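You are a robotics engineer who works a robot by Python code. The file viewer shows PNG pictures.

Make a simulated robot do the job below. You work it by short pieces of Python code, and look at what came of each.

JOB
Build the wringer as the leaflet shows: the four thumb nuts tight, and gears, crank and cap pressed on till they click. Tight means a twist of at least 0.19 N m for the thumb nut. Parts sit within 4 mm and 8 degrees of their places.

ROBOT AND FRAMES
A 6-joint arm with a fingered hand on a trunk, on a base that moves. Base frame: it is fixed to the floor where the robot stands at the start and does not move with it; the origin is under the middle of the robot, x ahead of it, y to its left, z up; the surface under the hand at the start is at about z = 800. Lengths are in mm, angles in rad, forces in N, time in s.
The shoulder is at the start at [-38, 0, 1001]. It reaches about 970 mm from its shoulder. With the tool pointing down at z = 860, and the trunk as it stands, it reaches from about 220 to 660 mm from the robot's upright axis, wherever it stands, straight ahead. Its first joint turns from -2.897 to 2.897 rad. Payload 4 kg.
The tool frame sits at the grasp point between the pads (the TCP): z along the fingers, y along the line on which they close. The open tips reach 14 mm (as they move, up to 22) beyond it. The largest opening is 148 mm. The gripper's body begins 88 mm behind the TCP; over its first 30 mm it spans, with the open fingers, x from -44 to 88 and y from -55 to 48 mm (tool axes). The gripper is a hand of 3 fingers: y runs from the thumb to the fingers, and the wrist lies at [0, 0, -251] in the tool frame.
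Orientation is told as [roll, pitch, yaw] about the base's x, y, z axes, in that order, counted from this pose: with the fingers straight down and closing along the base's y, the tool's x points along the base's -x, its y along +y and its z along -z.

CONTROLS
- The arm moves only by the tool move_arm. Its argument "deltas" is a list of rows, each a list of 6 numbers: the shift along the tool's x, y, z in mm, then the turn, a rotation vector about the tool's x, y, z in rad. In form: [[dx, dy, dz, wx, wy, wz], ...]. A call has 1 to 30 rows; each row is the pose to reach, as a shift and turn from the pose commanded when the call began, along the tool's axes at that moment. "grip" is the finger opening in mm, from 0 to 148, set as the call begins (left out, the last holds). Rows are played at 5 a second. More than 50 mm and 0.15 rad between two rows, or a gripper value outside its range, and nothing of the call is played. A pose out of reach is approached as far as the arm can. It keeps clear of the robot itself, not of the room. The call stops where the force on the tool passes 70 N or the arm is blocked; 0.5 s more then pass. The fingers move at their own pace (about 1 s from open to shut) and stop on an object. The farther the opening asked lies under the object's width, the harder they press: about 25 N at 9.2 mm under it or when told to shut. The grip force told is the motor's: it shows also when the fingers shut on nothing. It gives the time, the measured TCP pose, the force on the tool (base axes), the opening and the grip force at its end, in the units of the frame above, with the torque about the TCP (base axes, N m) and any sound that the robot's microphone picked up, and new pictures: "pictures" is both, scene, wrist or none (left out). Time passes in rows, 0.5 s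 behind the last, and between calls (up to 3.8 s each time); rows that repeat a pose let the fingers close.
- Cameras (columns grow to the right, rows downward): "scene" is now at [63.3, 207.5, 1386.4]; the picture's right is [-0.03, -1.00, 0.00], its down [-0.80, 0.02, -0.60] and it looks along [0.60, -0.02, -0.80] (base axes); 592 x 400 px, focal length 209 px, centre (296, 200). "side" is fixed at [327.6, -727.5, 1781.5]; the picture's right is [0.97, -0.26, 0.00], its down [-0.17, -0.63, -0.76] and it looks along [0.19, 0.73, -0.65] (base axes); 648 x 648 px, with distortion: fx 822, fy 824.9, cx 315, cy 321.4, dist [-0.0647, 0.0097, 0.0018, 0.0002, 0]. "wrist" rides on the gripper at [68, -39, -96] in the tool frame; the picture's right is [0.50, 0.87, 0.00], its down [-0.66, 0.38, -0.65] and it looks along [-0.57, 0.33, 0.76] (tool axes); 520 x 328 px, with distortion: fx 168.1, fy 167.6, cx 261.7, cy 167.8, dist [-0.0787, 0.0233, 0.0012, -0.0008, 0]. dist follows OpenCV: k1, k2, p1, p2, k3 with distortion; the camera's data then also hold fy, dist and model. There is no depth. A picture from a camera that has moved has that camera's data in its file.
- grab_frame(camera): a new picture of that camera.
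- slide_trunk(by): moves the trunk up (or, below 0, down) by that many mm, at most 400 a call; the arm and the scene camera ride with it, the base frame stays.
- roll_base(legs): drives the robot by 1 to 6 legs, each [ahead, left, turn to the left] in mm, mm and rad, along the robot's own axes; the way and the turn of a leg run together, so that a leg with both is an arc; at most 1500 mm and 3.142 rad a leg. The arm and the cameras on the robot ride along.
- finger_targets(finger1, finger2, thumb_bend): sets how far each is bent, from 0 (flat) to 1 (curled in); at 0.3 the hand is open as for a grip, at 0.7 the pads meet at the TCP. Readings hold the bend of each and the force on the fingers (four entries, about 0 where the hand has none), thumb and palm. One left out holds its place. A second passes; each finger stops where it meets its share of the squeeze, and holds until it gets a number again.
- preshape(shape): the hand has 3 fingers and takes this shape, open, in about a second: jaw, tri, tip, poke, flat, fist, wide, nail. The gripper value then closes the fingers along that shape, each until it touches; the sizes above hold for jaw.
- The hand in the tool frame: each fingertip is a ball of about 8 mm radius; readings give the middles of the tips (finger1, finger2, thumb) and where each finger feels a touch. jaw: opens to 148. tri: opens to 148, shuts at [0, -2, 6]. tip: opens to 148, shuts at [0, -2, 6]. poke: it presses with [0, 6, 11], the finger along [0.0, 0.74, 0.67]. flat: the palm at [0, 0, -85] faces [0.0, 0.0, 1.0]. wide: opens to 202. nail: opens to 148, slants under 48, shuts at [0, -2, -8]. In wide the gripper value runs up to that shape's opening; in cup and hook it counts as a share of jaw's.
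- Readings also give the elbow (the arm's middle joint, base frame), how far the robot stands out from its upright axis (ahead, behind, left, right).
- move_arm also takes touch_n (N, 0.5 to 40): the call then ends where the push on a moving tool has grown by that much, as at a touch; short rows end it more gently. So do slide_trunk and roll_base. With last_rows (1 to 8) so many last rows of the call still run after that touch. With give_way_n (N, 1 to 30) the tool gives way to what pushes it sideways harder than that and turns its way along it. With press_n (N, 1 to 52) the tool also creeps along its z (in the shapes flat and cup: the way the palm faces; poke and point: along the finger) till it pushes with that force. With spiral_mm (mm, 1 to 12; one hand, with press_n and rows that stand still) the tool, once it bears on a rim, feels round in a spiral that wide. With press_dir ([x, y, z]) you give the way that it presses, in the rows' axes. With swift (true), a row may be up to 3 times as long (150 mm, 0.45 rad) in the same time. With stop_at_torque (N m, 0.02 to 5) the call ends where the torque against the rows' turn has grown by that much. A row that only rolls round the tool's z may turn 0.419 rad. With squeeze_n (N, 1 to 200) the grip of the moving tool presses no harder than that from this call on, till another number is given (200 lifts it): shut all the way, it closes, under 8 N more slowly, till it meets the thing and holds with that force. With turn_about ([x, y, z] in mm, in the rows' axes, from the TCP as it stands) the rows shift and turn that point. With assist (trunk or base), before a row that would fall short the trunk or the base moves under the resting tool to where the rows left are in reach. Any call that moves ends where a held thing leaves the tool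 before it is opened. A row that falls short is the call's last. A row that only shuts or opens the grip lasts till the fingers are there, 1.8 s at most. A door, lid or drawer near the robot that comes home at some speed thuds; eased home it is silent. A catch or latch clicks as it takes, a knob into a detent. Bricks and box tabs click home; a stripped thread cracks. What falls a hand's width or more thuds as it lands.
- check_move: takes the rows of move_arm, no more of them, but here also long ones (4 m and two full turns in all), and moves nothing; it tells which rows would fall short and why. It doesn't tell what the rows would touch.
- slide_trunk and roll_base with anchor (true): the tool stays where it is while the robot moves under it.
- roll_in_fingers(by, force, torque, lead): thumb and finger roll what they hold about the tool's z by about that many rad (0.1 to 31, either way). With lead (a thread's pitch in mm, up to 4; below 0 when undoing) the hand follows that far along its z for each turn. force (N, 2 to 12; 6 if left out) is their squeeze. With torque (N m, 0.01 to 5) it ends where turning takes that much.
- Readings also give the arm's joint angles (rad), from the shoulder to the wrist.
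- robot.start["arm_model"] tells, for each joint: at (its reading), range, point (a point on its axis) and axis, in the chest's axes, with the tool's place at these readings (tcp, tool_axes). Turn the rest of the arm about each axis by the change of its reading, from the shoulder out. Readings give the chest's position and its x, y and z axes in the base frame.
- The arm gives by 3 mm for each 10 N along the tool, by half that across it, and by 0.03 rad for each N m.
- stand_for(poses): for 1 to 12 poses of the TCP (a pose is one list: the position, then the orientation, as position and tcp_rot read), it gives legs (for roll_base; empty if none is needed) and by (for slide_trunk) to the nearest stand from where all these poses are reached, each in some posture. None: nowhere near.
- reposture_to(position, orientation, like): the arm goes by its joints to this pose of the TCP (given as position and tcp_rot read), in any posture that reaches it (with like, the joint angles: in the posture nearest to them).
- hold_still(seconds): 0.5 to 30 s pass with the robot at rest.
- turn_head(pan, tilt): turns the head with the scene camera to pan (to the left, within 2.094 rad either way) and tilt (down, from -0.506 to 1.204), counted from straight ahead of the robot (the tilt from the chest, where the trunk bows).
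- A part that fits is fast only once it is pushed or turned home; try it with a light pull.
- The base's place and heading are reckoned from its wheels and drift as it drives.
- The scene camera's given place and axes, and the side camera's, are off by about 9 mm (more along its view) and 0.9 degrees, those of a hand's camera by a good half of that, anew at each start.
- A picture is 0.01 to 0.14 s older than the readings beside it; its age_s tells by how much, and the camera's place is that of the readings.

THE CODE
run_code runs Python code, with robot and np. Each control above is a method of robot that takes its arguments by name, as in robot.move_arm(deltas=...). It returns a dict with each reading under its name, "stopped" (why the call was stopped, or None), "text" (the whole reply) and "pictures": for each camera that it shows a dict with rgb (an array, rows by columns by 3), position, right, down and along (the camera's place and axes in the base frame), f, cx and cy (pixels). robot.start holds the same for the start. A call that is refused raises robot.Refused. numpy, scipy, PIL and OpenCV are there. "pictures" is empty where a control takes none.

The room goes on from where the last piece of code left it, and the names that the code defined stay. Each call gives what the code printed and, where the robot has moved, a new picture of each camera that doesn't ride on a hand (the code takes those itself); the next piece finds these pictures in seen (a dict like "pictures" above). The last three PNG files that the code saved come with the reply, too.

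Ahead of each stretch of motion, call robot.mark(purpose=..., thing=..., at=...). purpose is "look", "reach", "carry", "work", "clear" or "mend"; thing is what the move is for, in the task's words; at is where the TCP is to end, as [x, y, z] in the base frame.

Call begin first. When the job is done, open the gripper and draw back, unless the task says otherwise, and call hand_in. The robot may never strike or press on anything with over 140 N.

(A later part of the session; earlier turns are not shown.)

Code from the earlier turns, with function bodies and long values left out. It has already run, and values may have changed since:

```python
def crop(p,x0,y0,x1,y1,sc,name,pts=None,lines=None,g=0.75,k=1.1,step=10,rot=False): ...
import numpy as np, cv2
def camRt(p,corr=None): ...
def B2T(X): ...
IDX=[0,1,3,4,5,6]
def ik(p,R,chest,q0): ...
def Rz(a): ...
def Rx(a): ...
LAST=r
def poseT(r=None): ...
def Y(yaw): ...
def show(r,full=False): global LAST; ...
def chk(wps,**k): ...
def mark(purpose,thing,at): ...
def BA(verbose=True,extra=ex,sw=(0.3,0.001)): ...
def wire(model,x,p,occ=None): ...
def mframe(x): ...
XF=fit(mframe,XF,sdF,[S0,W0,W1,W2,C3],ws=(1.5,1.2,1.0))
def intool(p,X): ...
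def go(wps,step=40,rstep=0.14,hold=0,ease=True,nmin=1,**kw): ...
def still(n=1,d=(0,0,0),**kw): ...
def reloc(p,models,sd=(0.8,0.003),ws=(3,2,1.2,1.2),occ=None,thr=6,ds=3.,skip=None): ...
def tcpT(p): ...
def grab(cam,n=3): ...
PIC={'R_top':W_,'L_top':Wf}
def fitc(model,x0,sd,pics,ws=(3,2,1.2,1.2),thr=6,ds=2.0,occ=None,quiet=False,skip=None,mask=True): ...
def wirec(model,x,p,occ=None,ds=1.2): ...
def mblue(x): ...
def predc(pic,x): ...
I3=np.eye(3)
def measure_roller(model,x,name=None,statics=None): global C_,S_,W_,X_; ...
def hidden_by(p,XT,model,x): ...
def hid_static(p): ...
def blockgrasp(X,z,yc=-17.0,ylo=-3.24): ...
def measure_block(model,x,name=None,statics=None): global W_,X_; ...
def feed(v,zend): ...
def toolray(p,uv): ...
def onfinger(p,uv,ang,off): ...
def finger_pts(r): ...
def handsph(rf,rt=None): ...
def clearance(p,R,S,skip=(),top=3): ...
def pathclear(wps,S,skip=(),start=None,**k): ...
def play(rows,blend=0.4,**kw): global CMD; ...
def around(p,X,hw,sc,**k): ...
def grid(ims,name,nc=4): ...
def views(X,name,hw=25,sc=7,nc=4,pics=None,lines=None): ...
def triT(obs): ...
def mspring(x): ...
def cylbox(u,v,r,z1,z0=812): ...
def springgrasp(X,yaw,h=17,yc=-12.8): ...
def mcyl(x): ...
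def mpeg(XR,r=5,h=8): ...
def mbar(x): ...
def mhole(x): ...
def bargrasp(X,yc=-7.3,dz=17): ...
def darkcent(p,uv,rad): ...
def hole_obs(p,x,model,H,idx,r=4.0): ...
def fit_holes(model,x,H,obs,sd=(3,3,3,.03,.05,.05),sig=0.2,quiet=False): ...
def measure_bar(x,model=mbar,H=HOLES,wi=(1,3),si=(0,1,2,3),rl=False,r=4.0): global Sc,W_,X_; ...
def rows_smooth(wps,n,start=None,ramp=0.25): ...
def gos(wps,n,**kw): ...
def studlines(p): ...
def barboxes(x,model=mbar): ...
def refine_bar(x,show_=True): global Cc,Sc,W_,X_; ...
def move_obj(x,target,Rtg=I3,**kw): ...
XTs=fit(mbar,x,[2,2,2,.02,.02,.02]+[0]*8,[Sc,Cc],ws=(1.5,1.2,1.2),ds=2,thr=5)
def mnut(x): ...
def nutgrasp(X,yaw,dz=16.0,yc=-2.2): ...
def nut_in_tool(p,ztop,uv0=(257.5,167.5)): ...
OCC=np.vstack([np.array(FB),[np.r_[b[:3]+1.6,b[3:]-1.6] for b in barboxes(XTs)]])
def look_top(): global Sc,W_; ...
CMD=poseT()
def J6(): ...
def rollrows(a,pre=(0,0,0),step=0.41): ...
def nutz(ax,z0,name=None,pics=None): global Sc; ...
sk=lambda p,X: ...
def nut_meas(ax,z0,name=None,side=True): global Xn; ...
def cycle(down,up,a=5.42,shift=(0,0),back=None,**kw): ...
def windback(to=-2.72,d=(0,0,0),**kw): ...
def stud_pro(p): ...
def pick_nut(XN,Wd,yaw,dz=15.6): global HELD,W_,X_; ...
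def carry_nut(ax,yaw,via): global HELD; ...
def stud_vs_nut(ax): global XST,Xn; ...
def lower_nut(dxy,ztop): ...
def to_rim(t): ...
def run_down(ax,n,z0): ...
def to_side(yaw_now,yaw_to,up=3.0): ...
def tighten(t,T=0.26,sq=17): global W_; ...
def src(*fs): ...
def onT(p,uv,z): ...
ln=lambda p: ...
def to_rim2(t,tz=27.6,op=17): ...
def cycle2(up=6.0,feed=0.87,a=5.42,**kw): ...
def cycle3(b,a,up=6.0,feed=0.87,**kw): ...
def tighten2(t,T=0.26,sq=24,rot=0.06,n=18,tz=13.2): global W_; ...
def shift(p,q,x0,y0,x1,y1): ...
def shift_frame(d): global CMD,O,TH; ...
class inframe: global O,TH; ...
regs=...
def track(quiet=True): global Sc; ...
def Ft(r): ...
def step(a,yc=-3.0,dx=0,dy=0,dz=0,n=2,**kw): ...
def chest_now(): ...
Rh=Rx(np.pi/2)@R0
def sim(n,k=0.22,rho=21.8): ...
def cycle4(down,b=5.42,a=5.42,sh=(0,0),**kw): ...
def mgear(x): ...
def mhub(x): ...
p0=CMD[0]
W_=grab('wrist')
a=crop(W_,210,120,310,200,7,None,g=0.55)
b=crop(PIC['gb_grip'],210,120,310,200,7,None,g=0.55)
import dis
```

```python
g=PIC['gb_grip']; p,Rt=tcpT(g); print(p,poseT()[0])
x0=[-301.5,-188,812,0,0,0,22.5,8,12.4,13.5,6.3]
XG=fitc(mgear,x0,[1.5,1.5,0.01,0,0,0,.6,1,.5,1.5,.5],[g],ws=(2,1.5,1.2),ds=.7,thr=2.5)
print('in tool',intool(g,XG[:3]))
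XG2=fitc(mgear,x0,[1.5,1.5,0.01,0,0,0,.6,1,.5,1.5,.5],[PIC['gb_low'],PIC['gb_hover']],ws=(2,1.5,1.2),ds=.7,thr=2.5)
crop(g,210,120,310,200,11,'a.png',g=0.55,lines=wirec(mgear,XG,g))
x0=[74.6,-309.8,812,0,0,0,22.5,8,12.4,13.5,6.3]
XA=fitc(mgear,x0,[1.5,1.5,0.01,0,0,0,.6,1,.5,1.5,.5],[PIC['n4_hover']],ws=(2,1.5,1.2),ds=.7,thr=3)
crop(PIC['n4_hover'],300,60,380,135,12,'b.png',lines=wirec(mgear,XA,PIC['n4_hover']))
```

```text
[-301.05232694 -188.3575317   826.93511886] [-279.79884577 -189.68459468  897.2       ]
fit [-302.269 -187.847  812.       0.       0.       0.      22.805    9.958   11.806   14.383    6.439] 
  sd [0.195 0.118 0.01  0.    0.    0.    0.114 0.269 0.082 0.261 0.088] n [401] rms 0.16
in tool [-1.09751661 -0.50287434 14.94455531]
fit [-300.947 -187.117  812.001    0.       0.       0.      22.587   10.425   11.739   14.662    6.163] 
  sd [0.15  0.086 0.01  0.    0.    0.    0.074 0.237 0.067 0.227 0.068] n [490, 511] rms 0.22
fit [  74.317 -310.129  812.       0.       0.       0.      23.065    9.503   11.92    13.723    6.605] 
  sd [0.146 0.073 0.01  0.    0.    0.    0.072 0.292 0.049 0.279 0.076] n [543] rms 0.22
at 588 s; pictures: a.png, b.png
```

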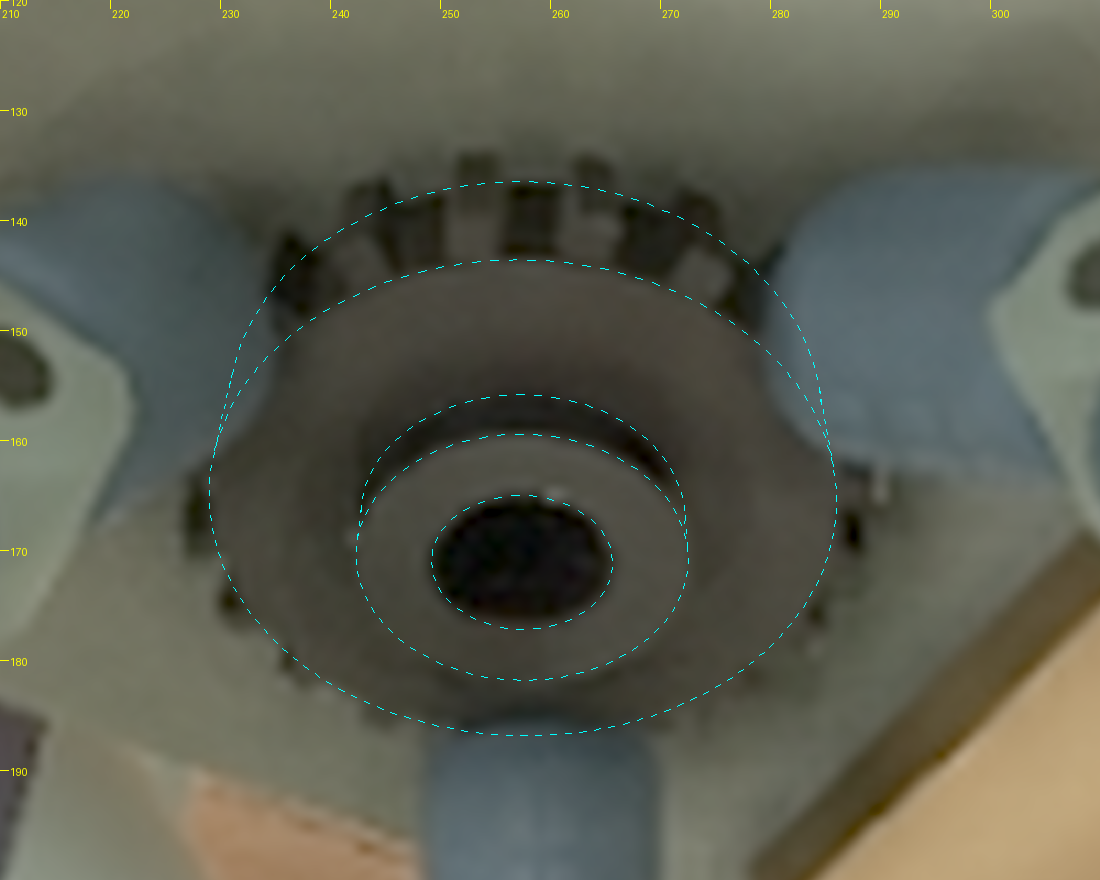

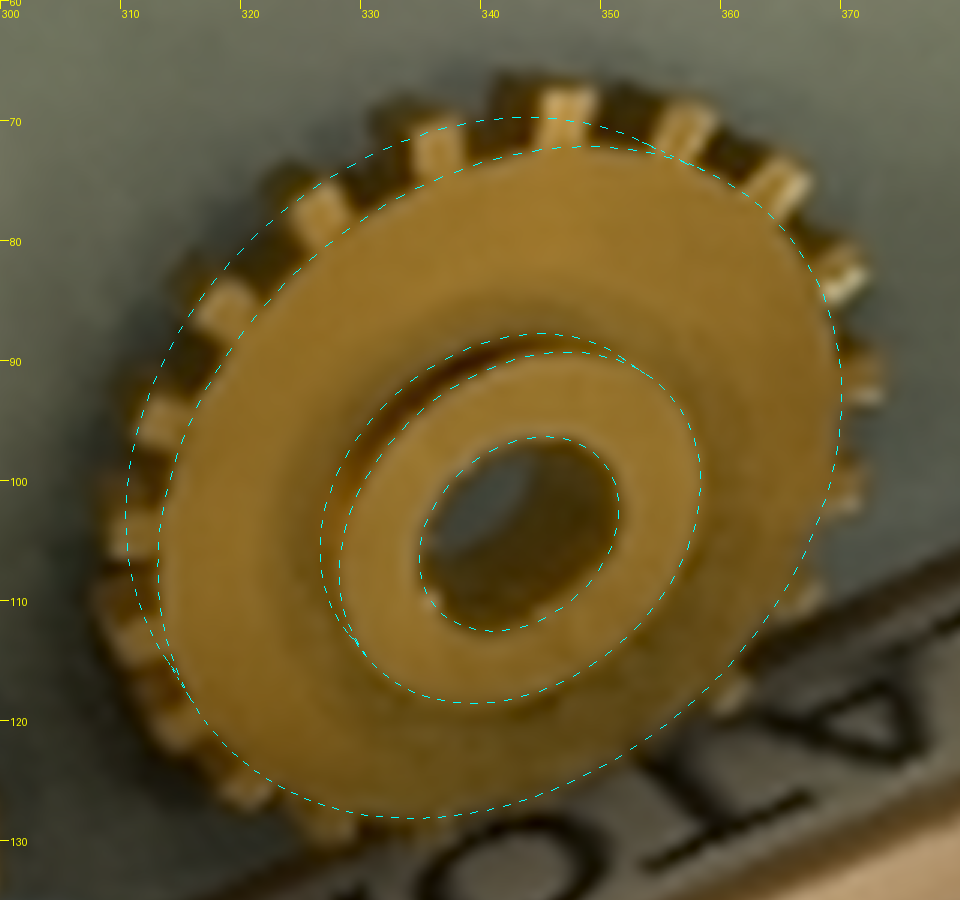

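```python
GEAR=[22.9,10,11.9,14.1,6.4]
HELD=(np.array([-1.1,-0.3,14.9]),Y(np.pi).T@I3)
S0=grab('scene',3); Sc0=grab('side',4)
before=LAST['robot x, y, heading']
r=show(robot.roll_base(legs=[[0,-80,0]])); STAND=2
CMD=poseT(); print(before,r['robot x, y, heading'])
W_=grab('wrist'); Sc=grab('side',4); S1=grab('scene',3)
print(Sc0['position'],Sc['position'],Sc0['along'],Sc['along'])
for nm in ['n4','base','topleft','tableright']: print(nm,shift(Sc0,Sc,*regs[nm]))
for p_ in(S0,S1): reloc(p_,[mframe(XF),mbar(XTs)],sd=(3,0.002),ws=(2,1.5,1.2),skip=hid_static(p_),occ=OCC)
```

```text
t 591.0 T [-280.2 -225.1  896.3] rpy [-0.001  0.     3.137] F [ 0.9  0.1 -1.7] M [-0.02 -0.    0.01] open 45.4 gf 11.2 stop stopped in leg 1: the robot was blocked (the scanner: something stands in the base's way); the commanded pose is now the measured one
   tips [[25.6, 13.9, 5.6], [-26.6, 14.8, 4.8], [-0.6, -28.9, 4.8]] bend [0.59, 0.58, 0.58] ff [4.8, 9.3, 0.0, 0.0, 9.2, 0.1] q [ 0.3  -0.22  2.43  0.09  0.74  1.22]
    touch [[19.5, 12.1, 5.9], [-22.1, 12.3, 4.7], [-0.3, -22.8, 5.6]]
    stops so far 1
    stopped in leg 1 the robot was blocked (the scanner: something stands in the base's way); the commanded pose is now the measured one
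[216.2, 33.4, 0.401] [226.3, 1.3, 0.406]
[ 327.6 -727.5 1781.5] [ 327.6 -727.5 1781.5] [ 0.1948  0.7327 -0.6521] [ 0.1948  0.7327 -0.6521]
n4 (array([ 0.01, -0.  ], dtype=float32), 1.0)
base (array([ 0.01, -0.  ], dtype=float32), 1.0)
topleft (array([-0.01, -0.  ], dtype=float32), 1.0)
tableright (array([-0.01, -0.01], dtype=float32), 1.0)
reloc n 1318 rms 0.25 dTCP [ 1.17 -0.24  0.79] drot [-0.001  -0.0004  0.0018]
reloc n 1311 rms 0.25 dTCP [0.8  0.25 1.01] drot [-0.0011 -0.0005  0.0023]
at 591 s; pictures: scene, side
```

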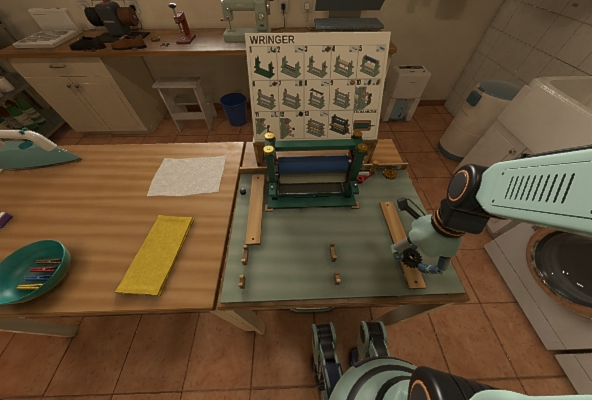

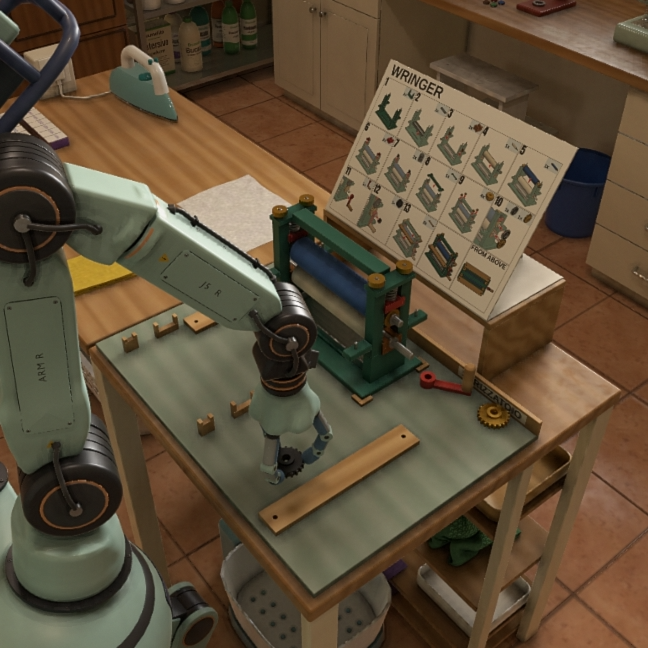

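```python
cn=chest_now(); print(cn[0],B2T([*LAST['robot x, y, heading'][:2],0]))
for P,R_,q0_ in[([0,v,897],Rh@Rz(2.09),[0.5,0.9,0,1.3,1.3,1.8,0]) for v in(-230,-215,-205,-190)]+[([0,v,947],Rh@Rz(3.14),[0.5,0.9,0,1.3,1.3,1.8,0.7]) for v in(-215,-200,-183)]+[([7.4,240.5,827],Y(-1),[-.6,0.9,0,0.7,0,1.3,0])]:
    print(P,ik(np.array(P,float),R_,cn,np.array(q0_))[0][IDX].round(3).tolist())
Rb=Rh@Rz(np.pi)
Rmid=lambda f:Rx(np.pi/2*f)@Y(np.pi)
wps=[([-170,-245,935],Rmid(0.4)),([-50,-235,950],Rz(-0.12)@Rmid(0.9)),([-3,-205,947.2],Rz(-0.02)@Rb),([0,-183,947.2],Rb)]
print(np.abs(Rmid(1)-Rb).max())
print(pathclear(wps,np.vstack([handsph(29),[[0,0,10,20]]]),step=35)); chk(wps,step=35,start=CMD)
```

```text
[-588.45962143 -149.97445033 1006.5       ] [-524.27767657 -148.93620469    0.        ]
[0, -230, 897] [0.527, 1.044, 1.073, 1.277, 2.015, -0.292]
[0, -215, 897] [0.507, 1.021, 1.121, 1.279, 1.991, -0.313]
[0, -205, 897] [0.493, 1.007, 1.151, 1.281, 1.976, -0.325]
[0, -190, 897] [0.472, 0.987, 1.193, 1.286, 1.953, -0.343]
[0, -215, 947] [0.514, 0.927, 1.159, 1.299, 2.013, 0.795]
[0, -200, 947] [0.493, 0.906, 1.201, 1.302, 1.99, 0.778]
[0, -183, 947] [0.47, 0.884, 1.246, 1.308, 1.965, 0.76]
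[7.4, 240.5, 827] [-0.626, 0.912, 0.805, -0.121, 1.266, 0.082]
2.4492935982947064e-16
(15, [(-3.0, 'shaftU', [0.0, -183.0, 947.0]), (9.9, 'shaftU', [-1.0, -196.0, 947.0]), (28.7, 'shaftL', [-11.0, -216.0, 948.0])], (-3.0, 'shaftU', [0.0, -183.0, 947.0]))
15 every row is in reach
fingertips at the last pose, as now bent (base frame): [[743.0, 190.0, 934.0], [695.0, 169.0, 933.0], [720.0, 180.0, 977.0]]
at 591 s; pictures: scene, side
```

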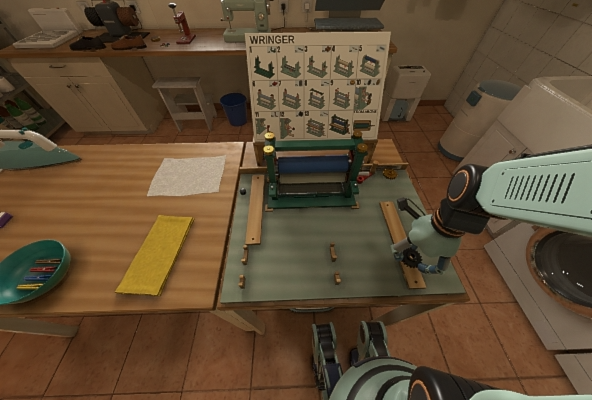

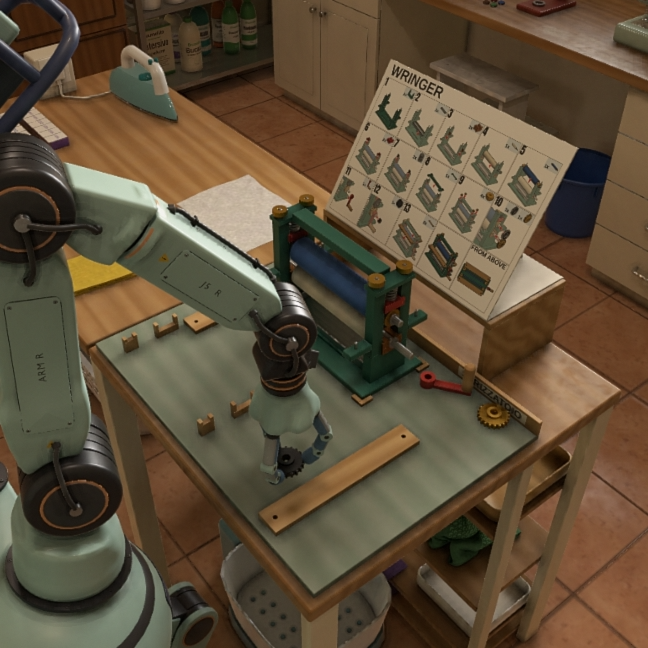

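```python
Sc=grab('side',6); reloc(Sc,[mframe(XF),mbar(XTs)],ws=(1.5,1.2),skip=hid_static(Sc),occ=OCC); PIC['side_shafts']=Sc
W_=grab('wrist'); reloc(W_,[mframe(XF),mbar(XTs)],sd=(2,0.003),ws=(4,3,2,1.2),skip=hid_static(W_),occ=OCC)
XU=np.array([0,-142.5,947.2,0,np.pi/2,0,6,13.5]); XLo=np.array([0,-142.5,897.4,0,np.pi/2,0,6,41.5])
XU=fitc(mcyl,XU,[.5,0,1.5,0,0,0,0,1.5],[Sc],ws=(2,1.5,1.2),ds=.7,thr=4)
XLo=fitc(mcyl,XLo,[.5,0,1.5,0,0,0,0,1.5],[Sc],ws=(2,1.5,1.2),ds=.7,thr=4)
a=crop(Sc,372,295,427,370,13,None); b=crop(Sc,372,295,427,370,13,None,lines=wirec(mcyl,XU,Sc)+wirec(mcyl,XLo,Sc)); grid([a,b],'a.png')
with inframe('A'):
    p=PIC['n3_hover']; crop(p,400,110,520,260,7,'b.png',lines=wirec(mcyl,XLo,p))
```

```text
reloc n 1110 rms 0.35 dTCP [-0.11 -0.68  1.56] drot [-0.0008  0.0002 -0.0005]
Traceback (most recent call last):
  File "code216", line 2, in <module>
    W_=grab('wrist'); reloc(W_,[mframe(XF),mbar(XTs)],sd=(2,0.003),ws=(4,3,2,1.2),skip=hid_static(W_),occ=OCC)
                      ~~~~~^^^^^^^^^^^^^^^^^^^^^^^^^^^^^^^^^^^^^^^^^^^^^^^^^^^^^^^^^^^^^^^^^^^^^^^^^^^^^^^^^^^
  File "code32", line 42, in reloc
    q,ok,g=find_edge(p,uv,nr,w,thr); wt=np.sqrt(np.clip(ln*10*ds/2,0,1))*np.clip(g/20,0.3,1)*ok
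           ~~~~~~~~~^^^^^^^^^^^^^^^
cv2.error: OpenCV(4.12.0) /io/opencv/modules/imgproc/src/imgwarp.cpp:1703: error: (-215:Assertion failed) !_map1.empty() in function 'remap'
at 591 s; pictures: none, as the robot has not moved
```

```python
XU=np.array([0,-142.5,947.2,0,np.pi/2,0,6,13.5]); XLo=np.array([0,-142.5,897.4,0,np.pi/2,0,6,41.5])
XU=fitc(mcyl,XU,[.5,0,1.5,0,0,0,0,1.5],[Sc],ws=(2,1.5,1.2),ds=.7,thr=4)
XLo=fitc(mcyl,XLo,[.5,0,1.5,0,0,0,0,1.5],[Sc],ws=(2,1.5,1.2),ds=.7,thr=4)
a=crop(Sc,372,295,427,370,13,None); b=crop(Sc,372,295,427,370,13,None,lines=wirec(mcyl,XU,Sc)+wirec(mcyl,XLo,Sc)); grid([a,b],'a.png')
with inframe('A'):
    p=PIC['n3_hover']; crop(p,400,110,520,260,7,'b.png',lines=wirec(mcyl,XLo,p))
```

```text
fit [  -0.334 -142.5    948.304    0.       1.571    0.       6.      13.512] 
  sd [0.469 0.    0.57  0.    0.    0.    0.    0.53 ] n [120] rms 0.15
fit [   0.082 -142.5    899.846    0.       1.571    0.       6.      41.004] 
  sd [0.398 0.    0.522 0.    0.    0.    0.    0.55 ] n [193] rms 0.16
at 591 s; pictures: a.png, b.png
```

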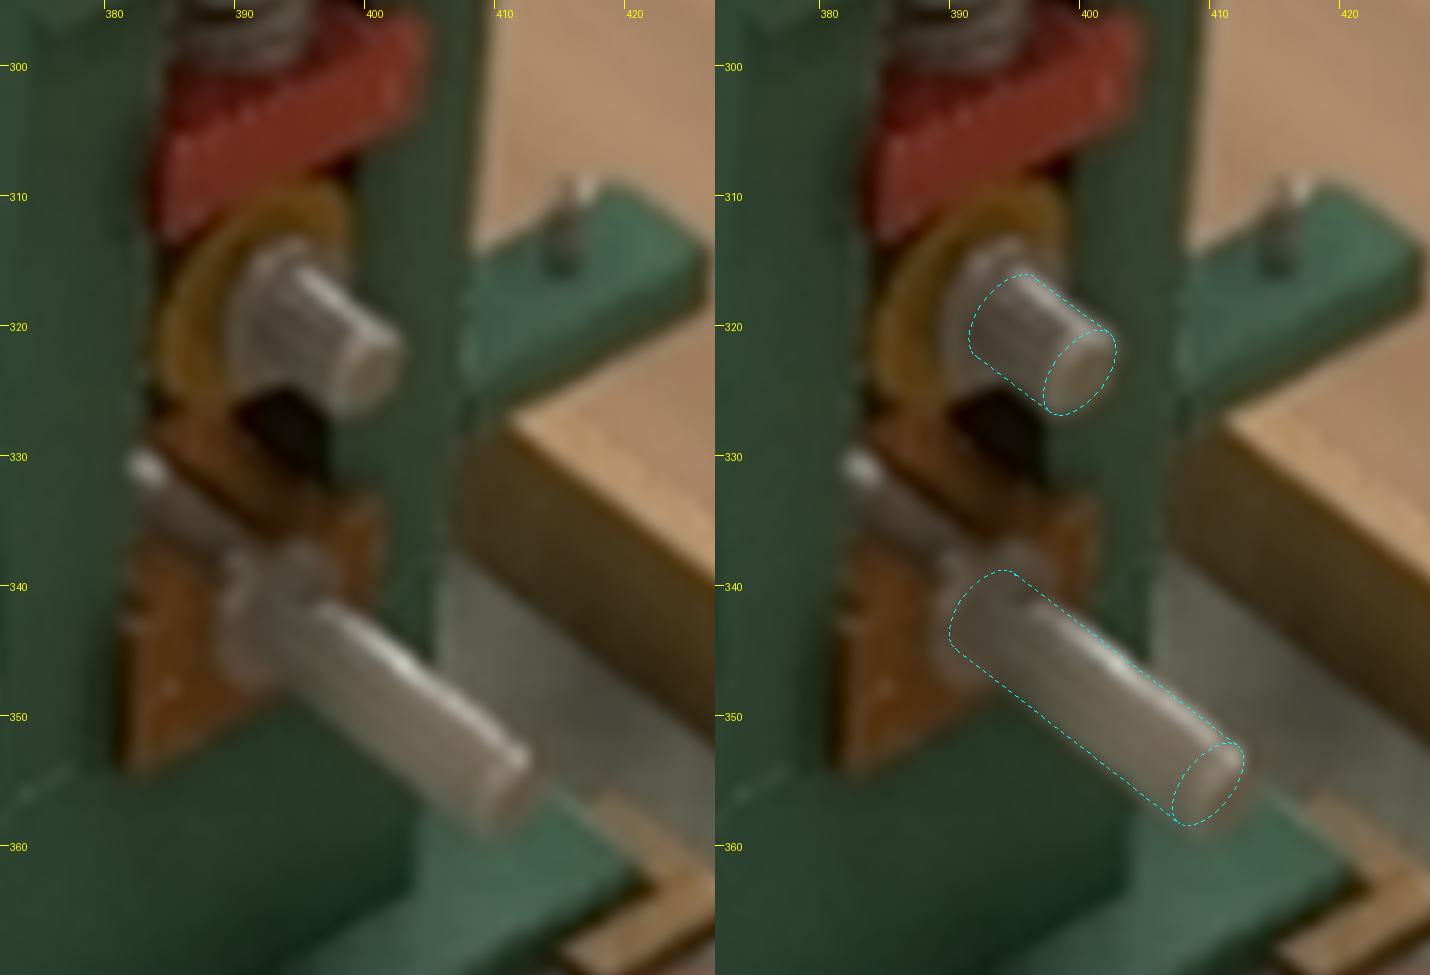

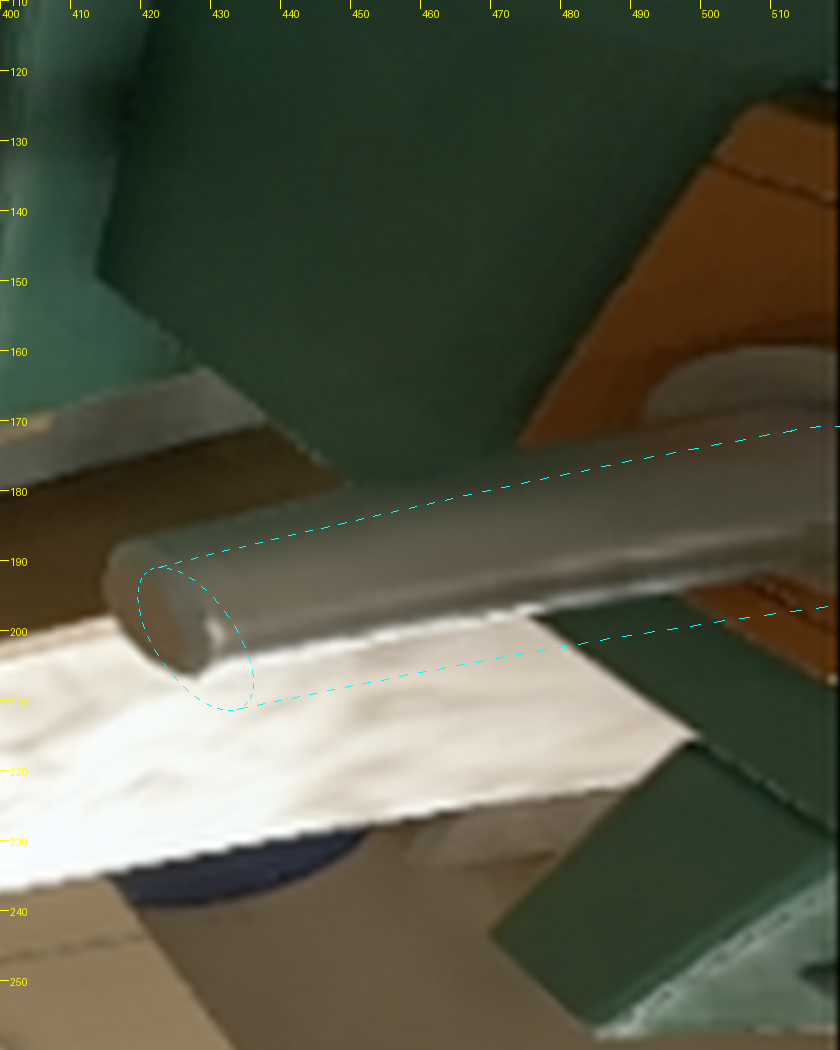

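```python
wps=[([-170,-245,935],Rmid(0.4)),([-50,-235,950],Rz(-0.12)@Rmid(0.9)),([-2,-205,947.4],Rz(-0.02)@Rb),([1,-185,947.4],Rb)]
mark('carry','black gear',[1,-165,947.4])
r=go(wps,step=32,rstep=0.12)
W_=grab('wrist'); Sc=grab('side',4); PIC['gb_shaft']=W_
crop(W_,0,0,520,328,2,'a.png'); crop(Sc,360,280,480,400,8,'b.png')
```

```text
t 594.6 T [   0.3 -186.4  948.4] rpy [-1.569  0.    -3.141] F [-0.1 -0.4 -2.3] M [-0.01 -0.01  0.03] open 45.4 gf 11.0 stop None
   tips [[26.1, 14.9, 5.4], [-25.6, 14.6, 4.3], [0.7, -27.8, 5.2]] bend [0.59, 0.59, 0.58] ff [6.8, 9.6, 0.0, 0.0, 7.9, 0.0] q [0.47 0.89 1.24 1.31 1.97 0.77]
    touch [[21.7, 12.8, 5.1], [-20.9, 13.7, 4.9], [-0.6, -23.5, 5.7]]
    joints allow a turn about the tool's z of [2.094, -3.665]
    stops so far 1
at 595 s; pictures: scene, side, a.png, b.png
```

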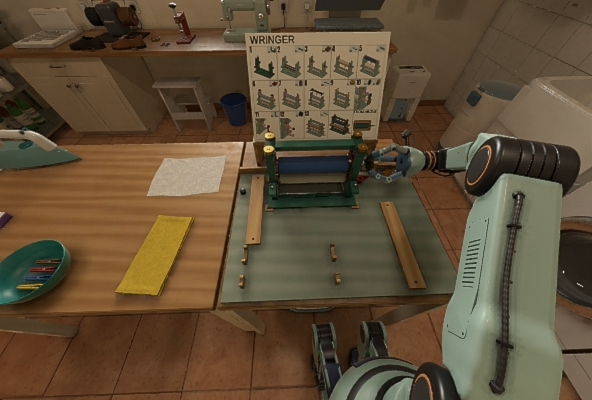

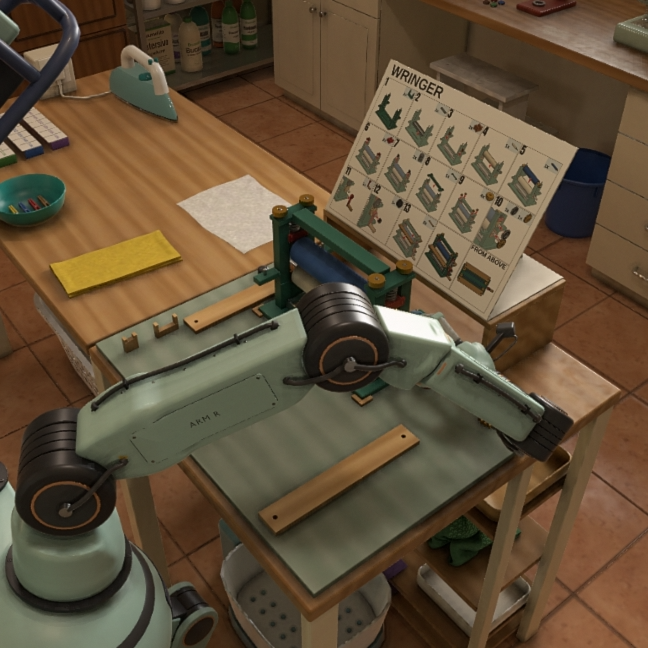

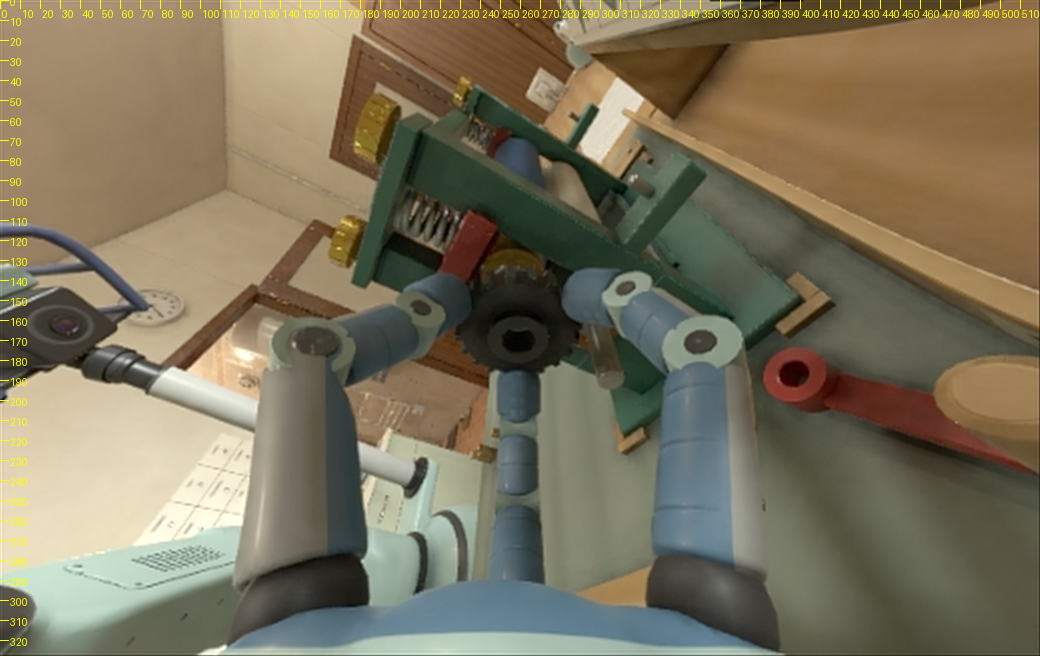

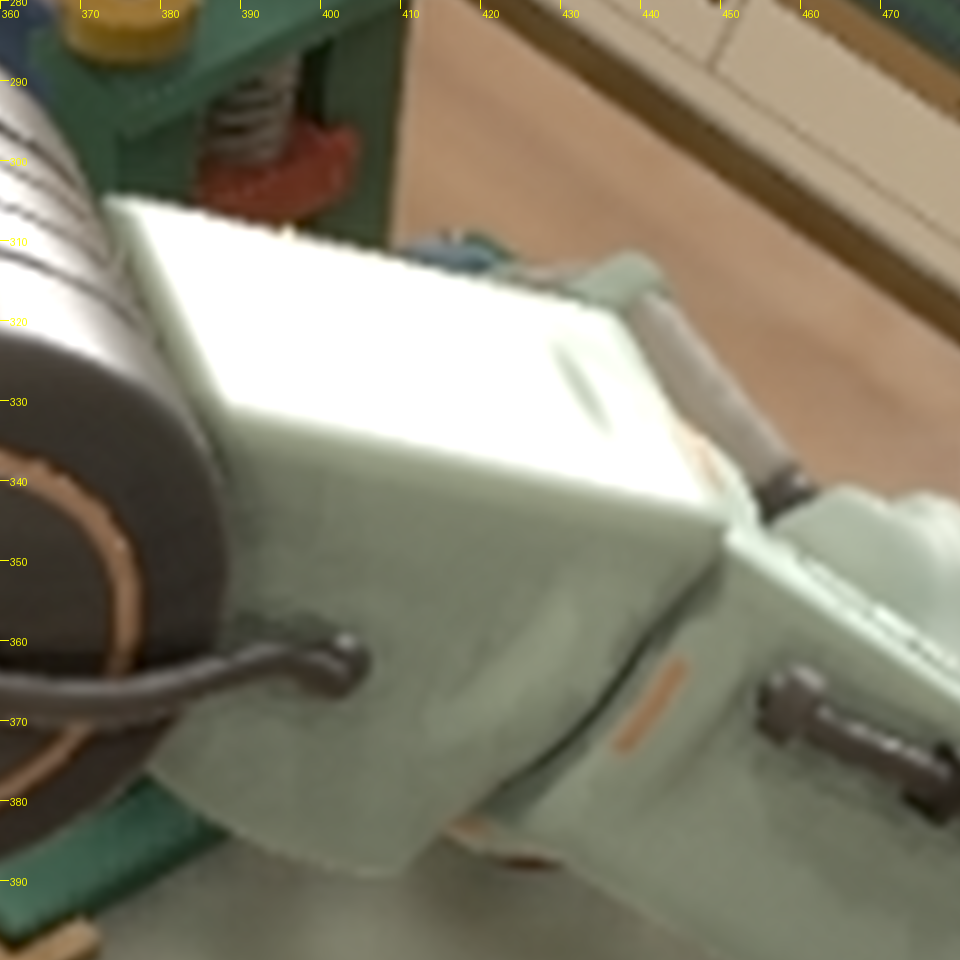

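```python
reloc(W_,[mframe(XF),mbar(XTs)],sd=(2,0.004),ws=(4,3,2,1.2,1.2),skip=hid_static(W_),occ=OCC)
print(tcpT(W_)[0],CMD[0])
crop(W_,150,30,270,150,9,'a.png',g=0.6)
XU=np.array([0,-142.5,947.4,0,np.pi/2,0,6,13.5]); XLo=np.array([0,-142.5,897.5,0,np.pi/2,0,6,41.5])
crop(W_,170,50,370,230,6,'b.png',g=0.6,lines=wire(mframe,XF,W_)+wire(mbar,XTs,W_)+wirec(mcyl,XU,W_)+wirec(mcyl,XLo,W_))
```

```text
reloc n 908 rms 0.38 dTCP [-0.6  -1.25 -1.9 ] drot [0.0023 0.0009 0.0003]
[   1.15511668 -186.71685971  945.8030135 ] [   0.71030288 -185.55342768  947.8       ]
at 595 s; pictures: a.png, b.png
```

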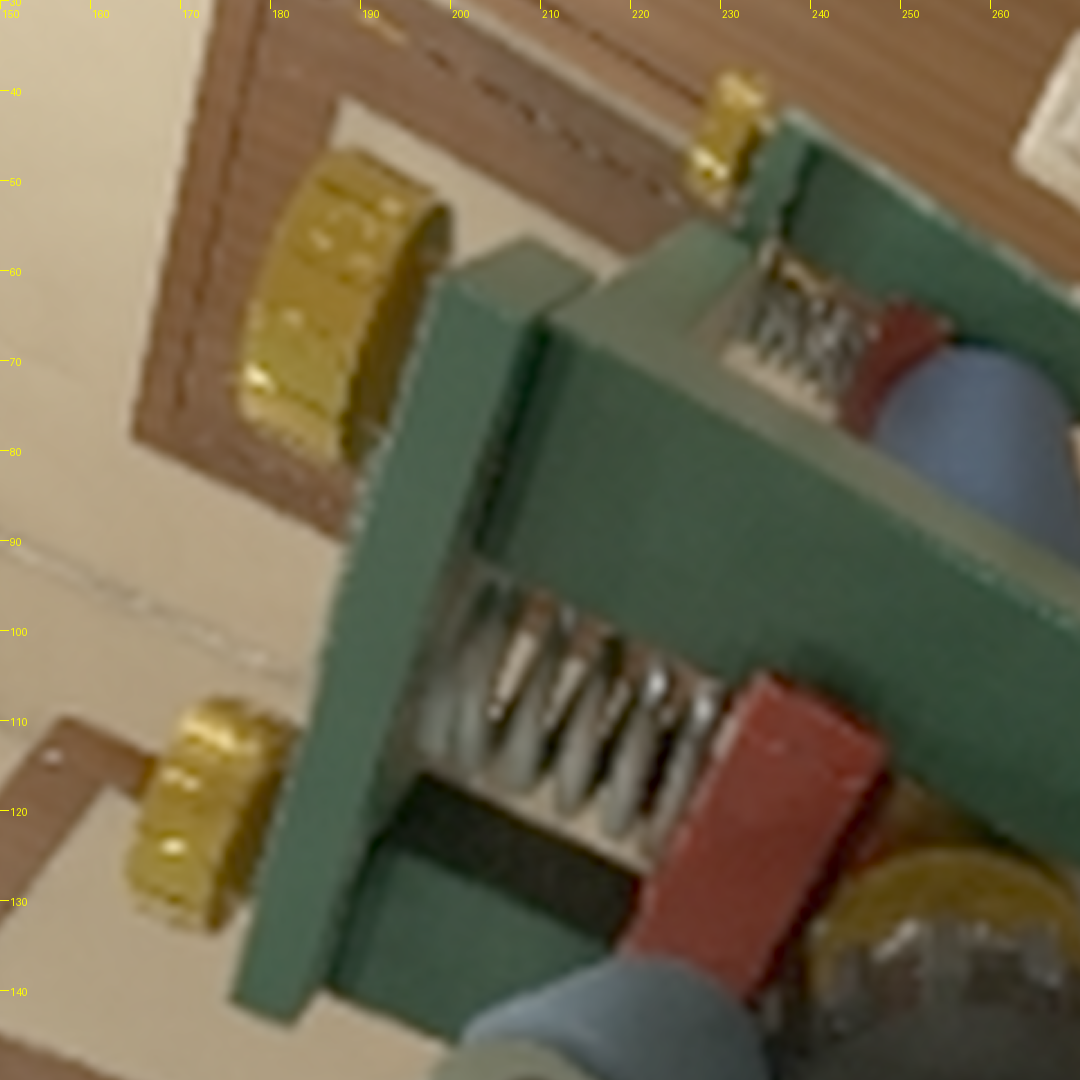

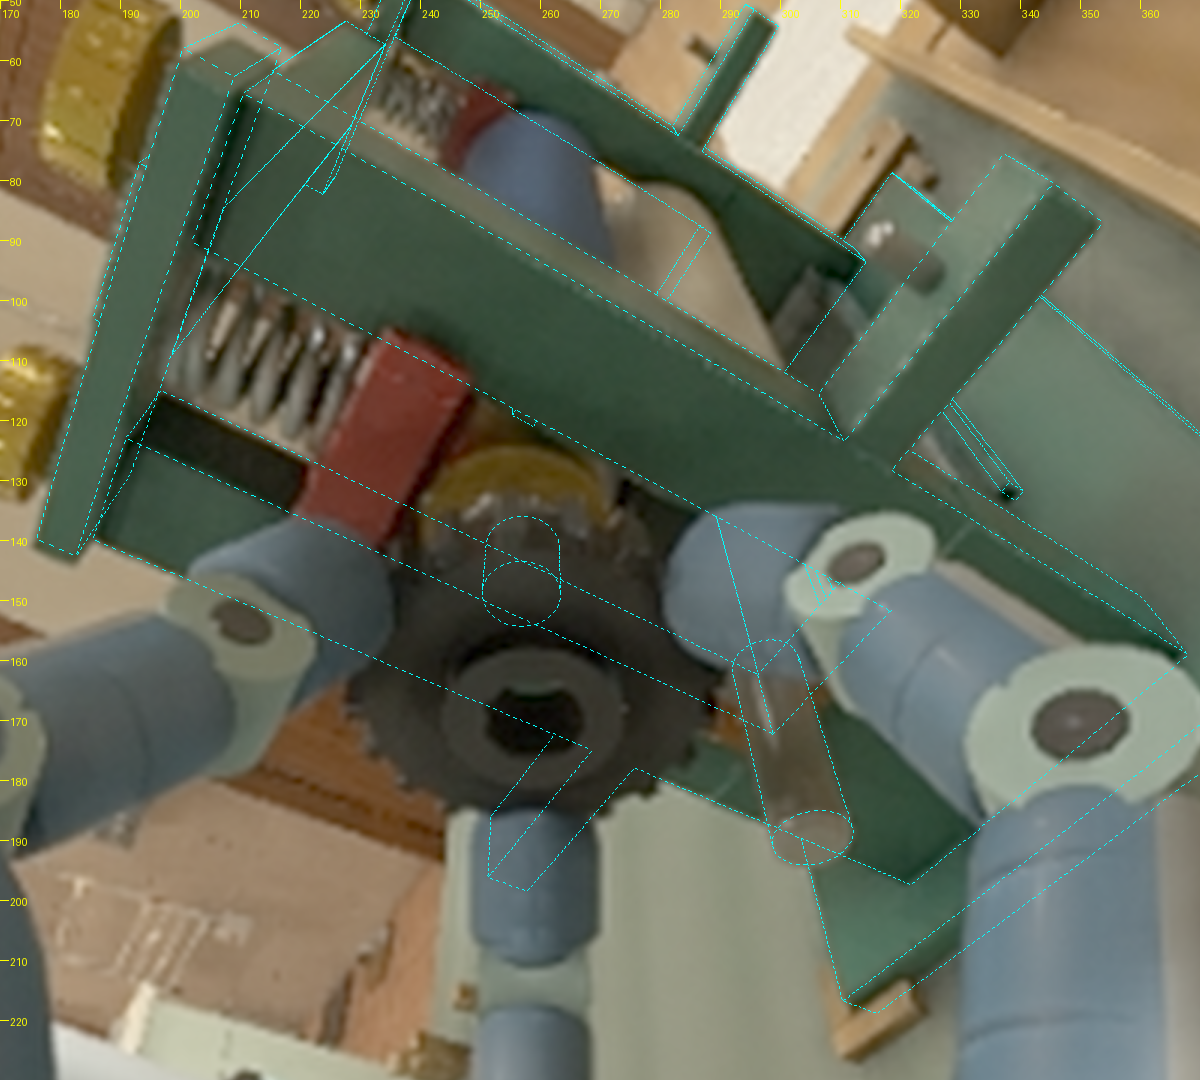

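```python
p,Rt=tcpT(W_); c0=p+Rt@HELD[0]; print('pred gear',c0.round(2))
x0=np.r_[c0,0,np.pi/2,0,*GEAR]
XG=fitc(mgear,x0,[1.5,.4,1.5,0.02,0.02,0,0,0,0,0,0],[W_],ws=(3,2,1.5,1.2),ds=.7,thr=2)
print('in tool',intool(W_,XG[:3]))
XLo=fitc(mcyl,XLo,[.7,0,1,0,0,0,0,1.5],[W_],ws=(2,1.5,1.2),ds=.7,thr=3)
def mbrass(x):
    u,v,z,r=x; return [(r,0,4)],Rx(np.pi/2),np.array([u,v,z])
S_=grab('scene',6); reloc(S_,[mframe(XF),mbar(XTs)],sd=(3,0.002),ws=(2,1.5,1.2),skip=hid_static(S_),occ=OCC)
crop(W_,215,112,325,202,11,'a.png',g=0.5,lines=wirec(mgear,XG,W_)+wirec(mcyl,XU,W_)+wirec(mcyl,XLo,W_))
a=crop(S_,348,135,398,195,16,None,g=0.55); b=crop(S_,348,135,398,195,16,None,g=0.55,lines=wirec(mgear,XG,S_)+wirec(mcyl,XU,S_)+wirec(mcyl,XLo,S_)); grid([a,b],'b.png')
```

```text
pred gear [   0.09 -171.81  946.13]
fit [   1.538 -172.168  946.053    0.004    1.577    0.      22.9     10.      11.9     14.1      6.4  ] 
  sd [0.294 0.336 0.181 0.007 0.008 0.    0.    0.    0.    0.    0.   ] n [404] rms 0.19
in tool [ 0.34759484 -0.22459902 14.5503759 ]
fit [   0.066 -142.5    898.052    0.       1.571    0.       6.      41.959] 
  sd [0.499 0.    0.565 0.    0.    0.    0.    0.643] n [90] rms 0.16
reloc n 1321 rms 0.25 dTCP [0.99 1.09 0.78] drot [-0.0009 -0.0004  0.0021]
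at 595 s; pictures: a.png, b.png
```

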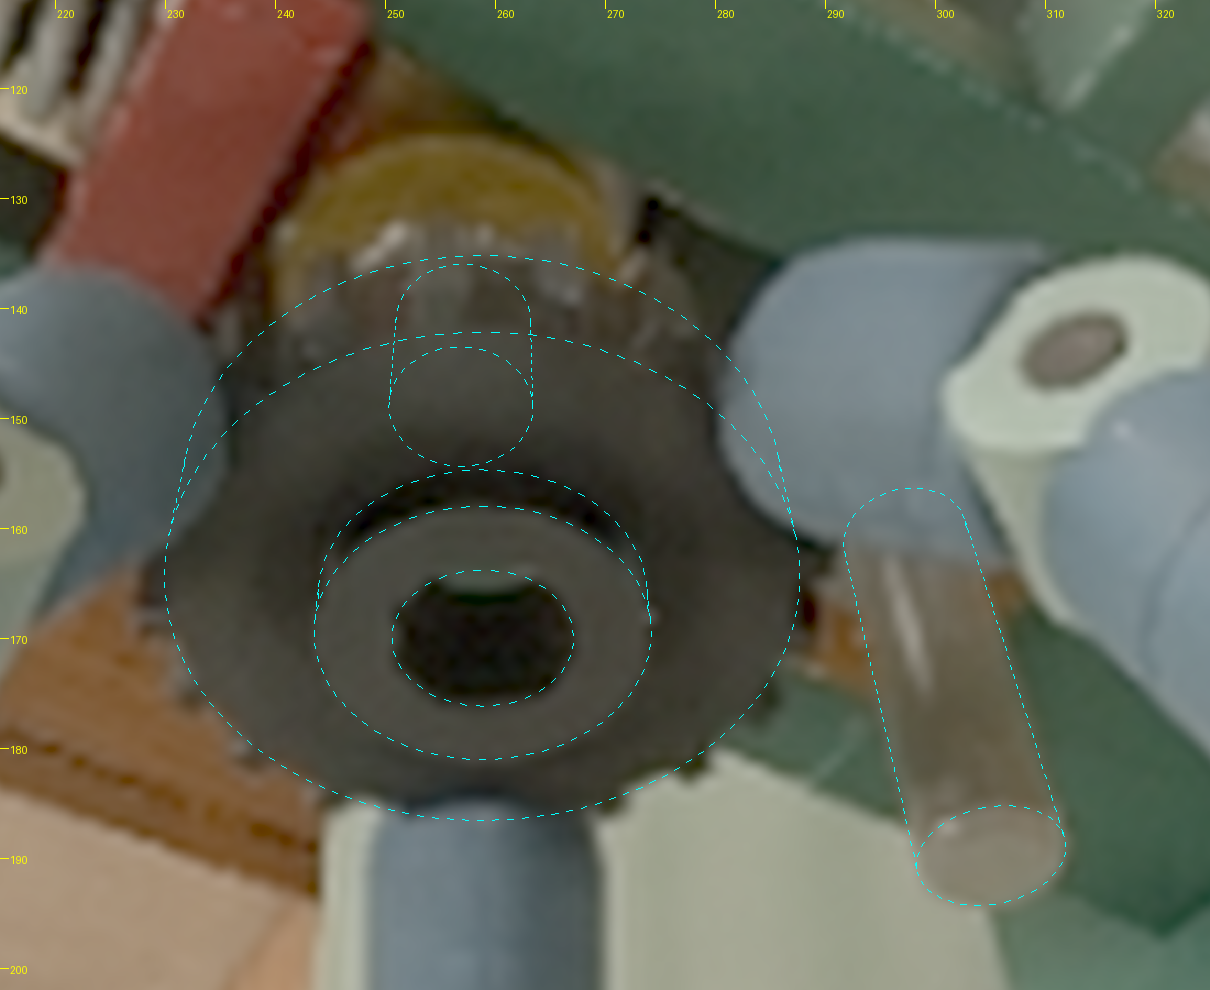

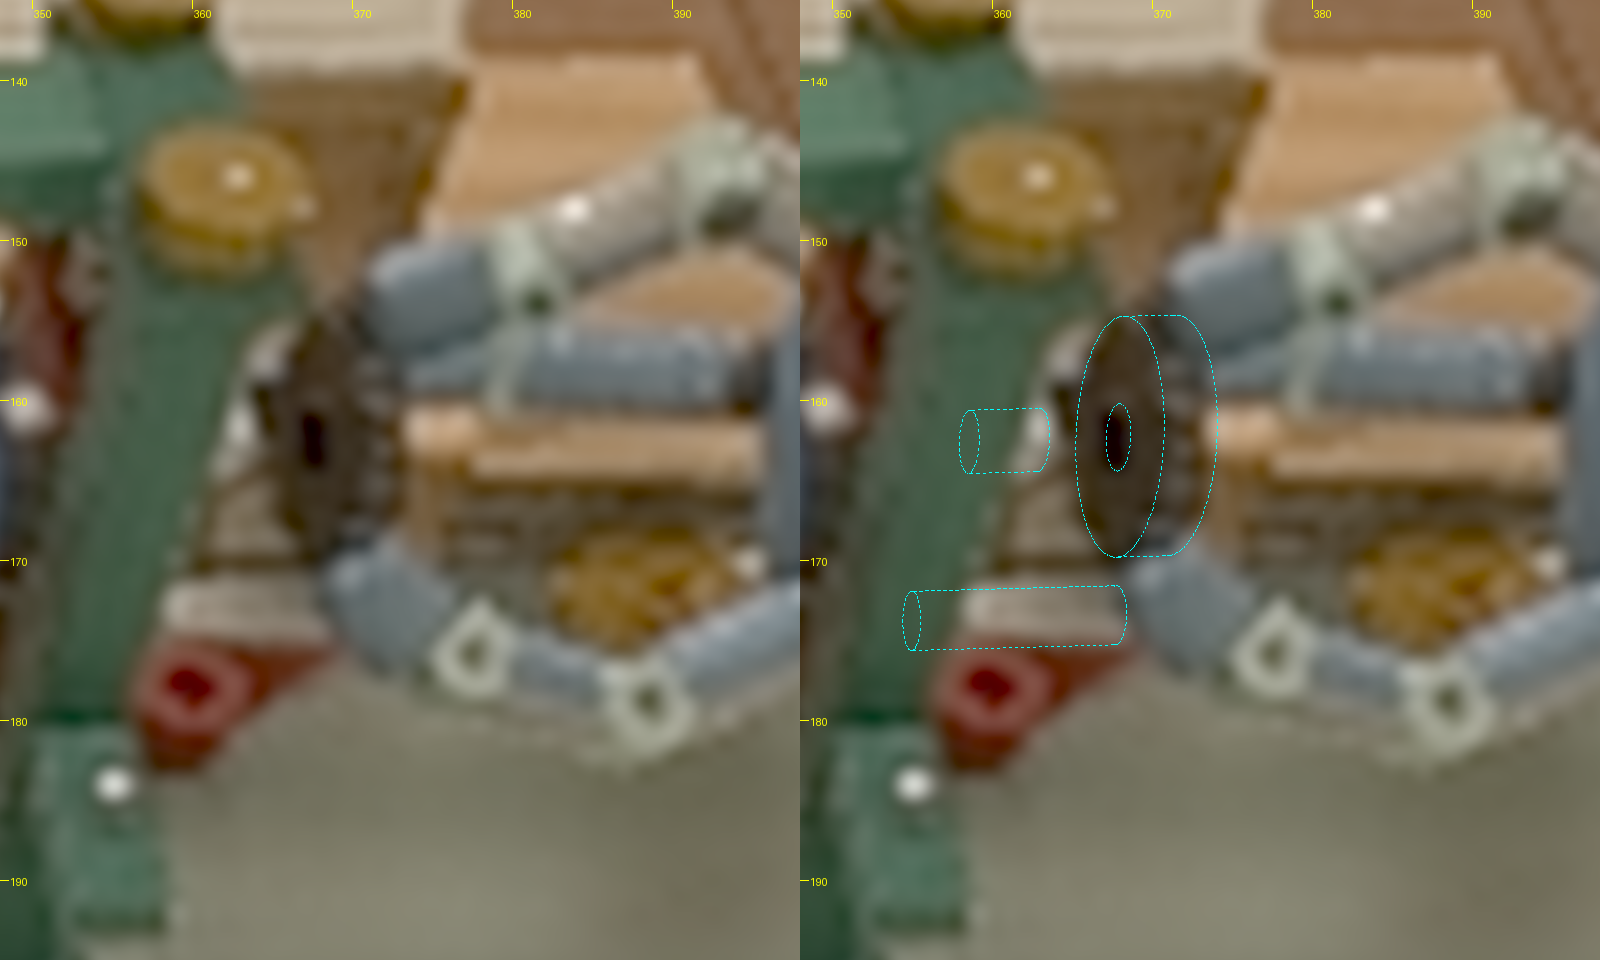

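```python
def gear_meas(name='a.png',thr=2,xs=None):
    global W_,XG,HELD
    W_=grab('wrist'); reloc(W_,[mframe(XF),mbar(XTs)],sd=(2,0.004),ws=(4,3,2,1.2,1.2),skip=hid_static(W_),occ=OCC)
    p,Rt=tcpT(W_); c0=p+Rt@HELD[0]
    XG=fitc(mgear,np.r_[c0,0,np.pi/2,0,*GEAR],[1.5,.5,1.5,0.02,0.02,0,0,0,0,0,0],[W_],ws=(3,2,1.5,1.2),ds=.7,thr=thr,quiet=True)
    t=intool(W_,XG[:3]); print('gear',XG[:5].round(3),'in tool',t.round(2),'tcp',p.round(2),'cmd',CMD[0].round(2))
    if name: crop(W_,205,105,325,205,9,name,g=0.5,lines=wirec(mgear,XG,W_)+wirec(mcyl,XU,W_)+wirec(mcyl,XLo,W_))
    return t
HELD=(np.array([0.3,-0.2,14.6]),HELD[1])
XU[0],XU[2]=-0.2,948.0
d=np.array([XU[0]-XG[0],12,XU[2]-XG[2]])
r=play([np.r_[CMD[1].T@(d*[min(1,f*1.6),f,min(1,f*1.6)]),0,0,0] for f in(0.35,0.7,1)],touch_n=4,blend=0)
t=gear_meas()
```

```text
t 595.5 T [  -0.1 -174.   950.2] rpy [-1.569  0.002  3.14 ] F [-0.9 -0.6 -0.9] M [-0.02 -0.01  0.01] open 45.4 gf 10.9 stop None
   tips [[26.1, 14.9, 5.4], [-25.6, 14.6, 4.3], [0.7, -27.8, 5.2]] bend [0.59, 0.59, 0.58] ff [6.7, 9.6, 0.0, 0.0, 8.0, 0.0] q [0.46 0.87 1.27 1.31 1.95 0.75]
    touch [[20.7, 12.0, 4.9], [-20.7, 12.7, 5.1], [-0.3, -22.7, 4.9]]
    joints allow a turn about the tool's z of [2.094, -3.665]
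    stops so far 1
reloc n 880 rms 0.38 dTCP [-1.43 -1.45 -3.06] drot [ 0.0036 -0.0003 -0.    ]
gear [   0.097 -161.122  947.961   -0.002    1.588] in tool [ 0.57 -0.47 14.35] tcp [  -0.52 -175.47  947.47] cmd [  -1.03 -173.55  949.75]
at 596 s; pictures: scene, side, a.png
```

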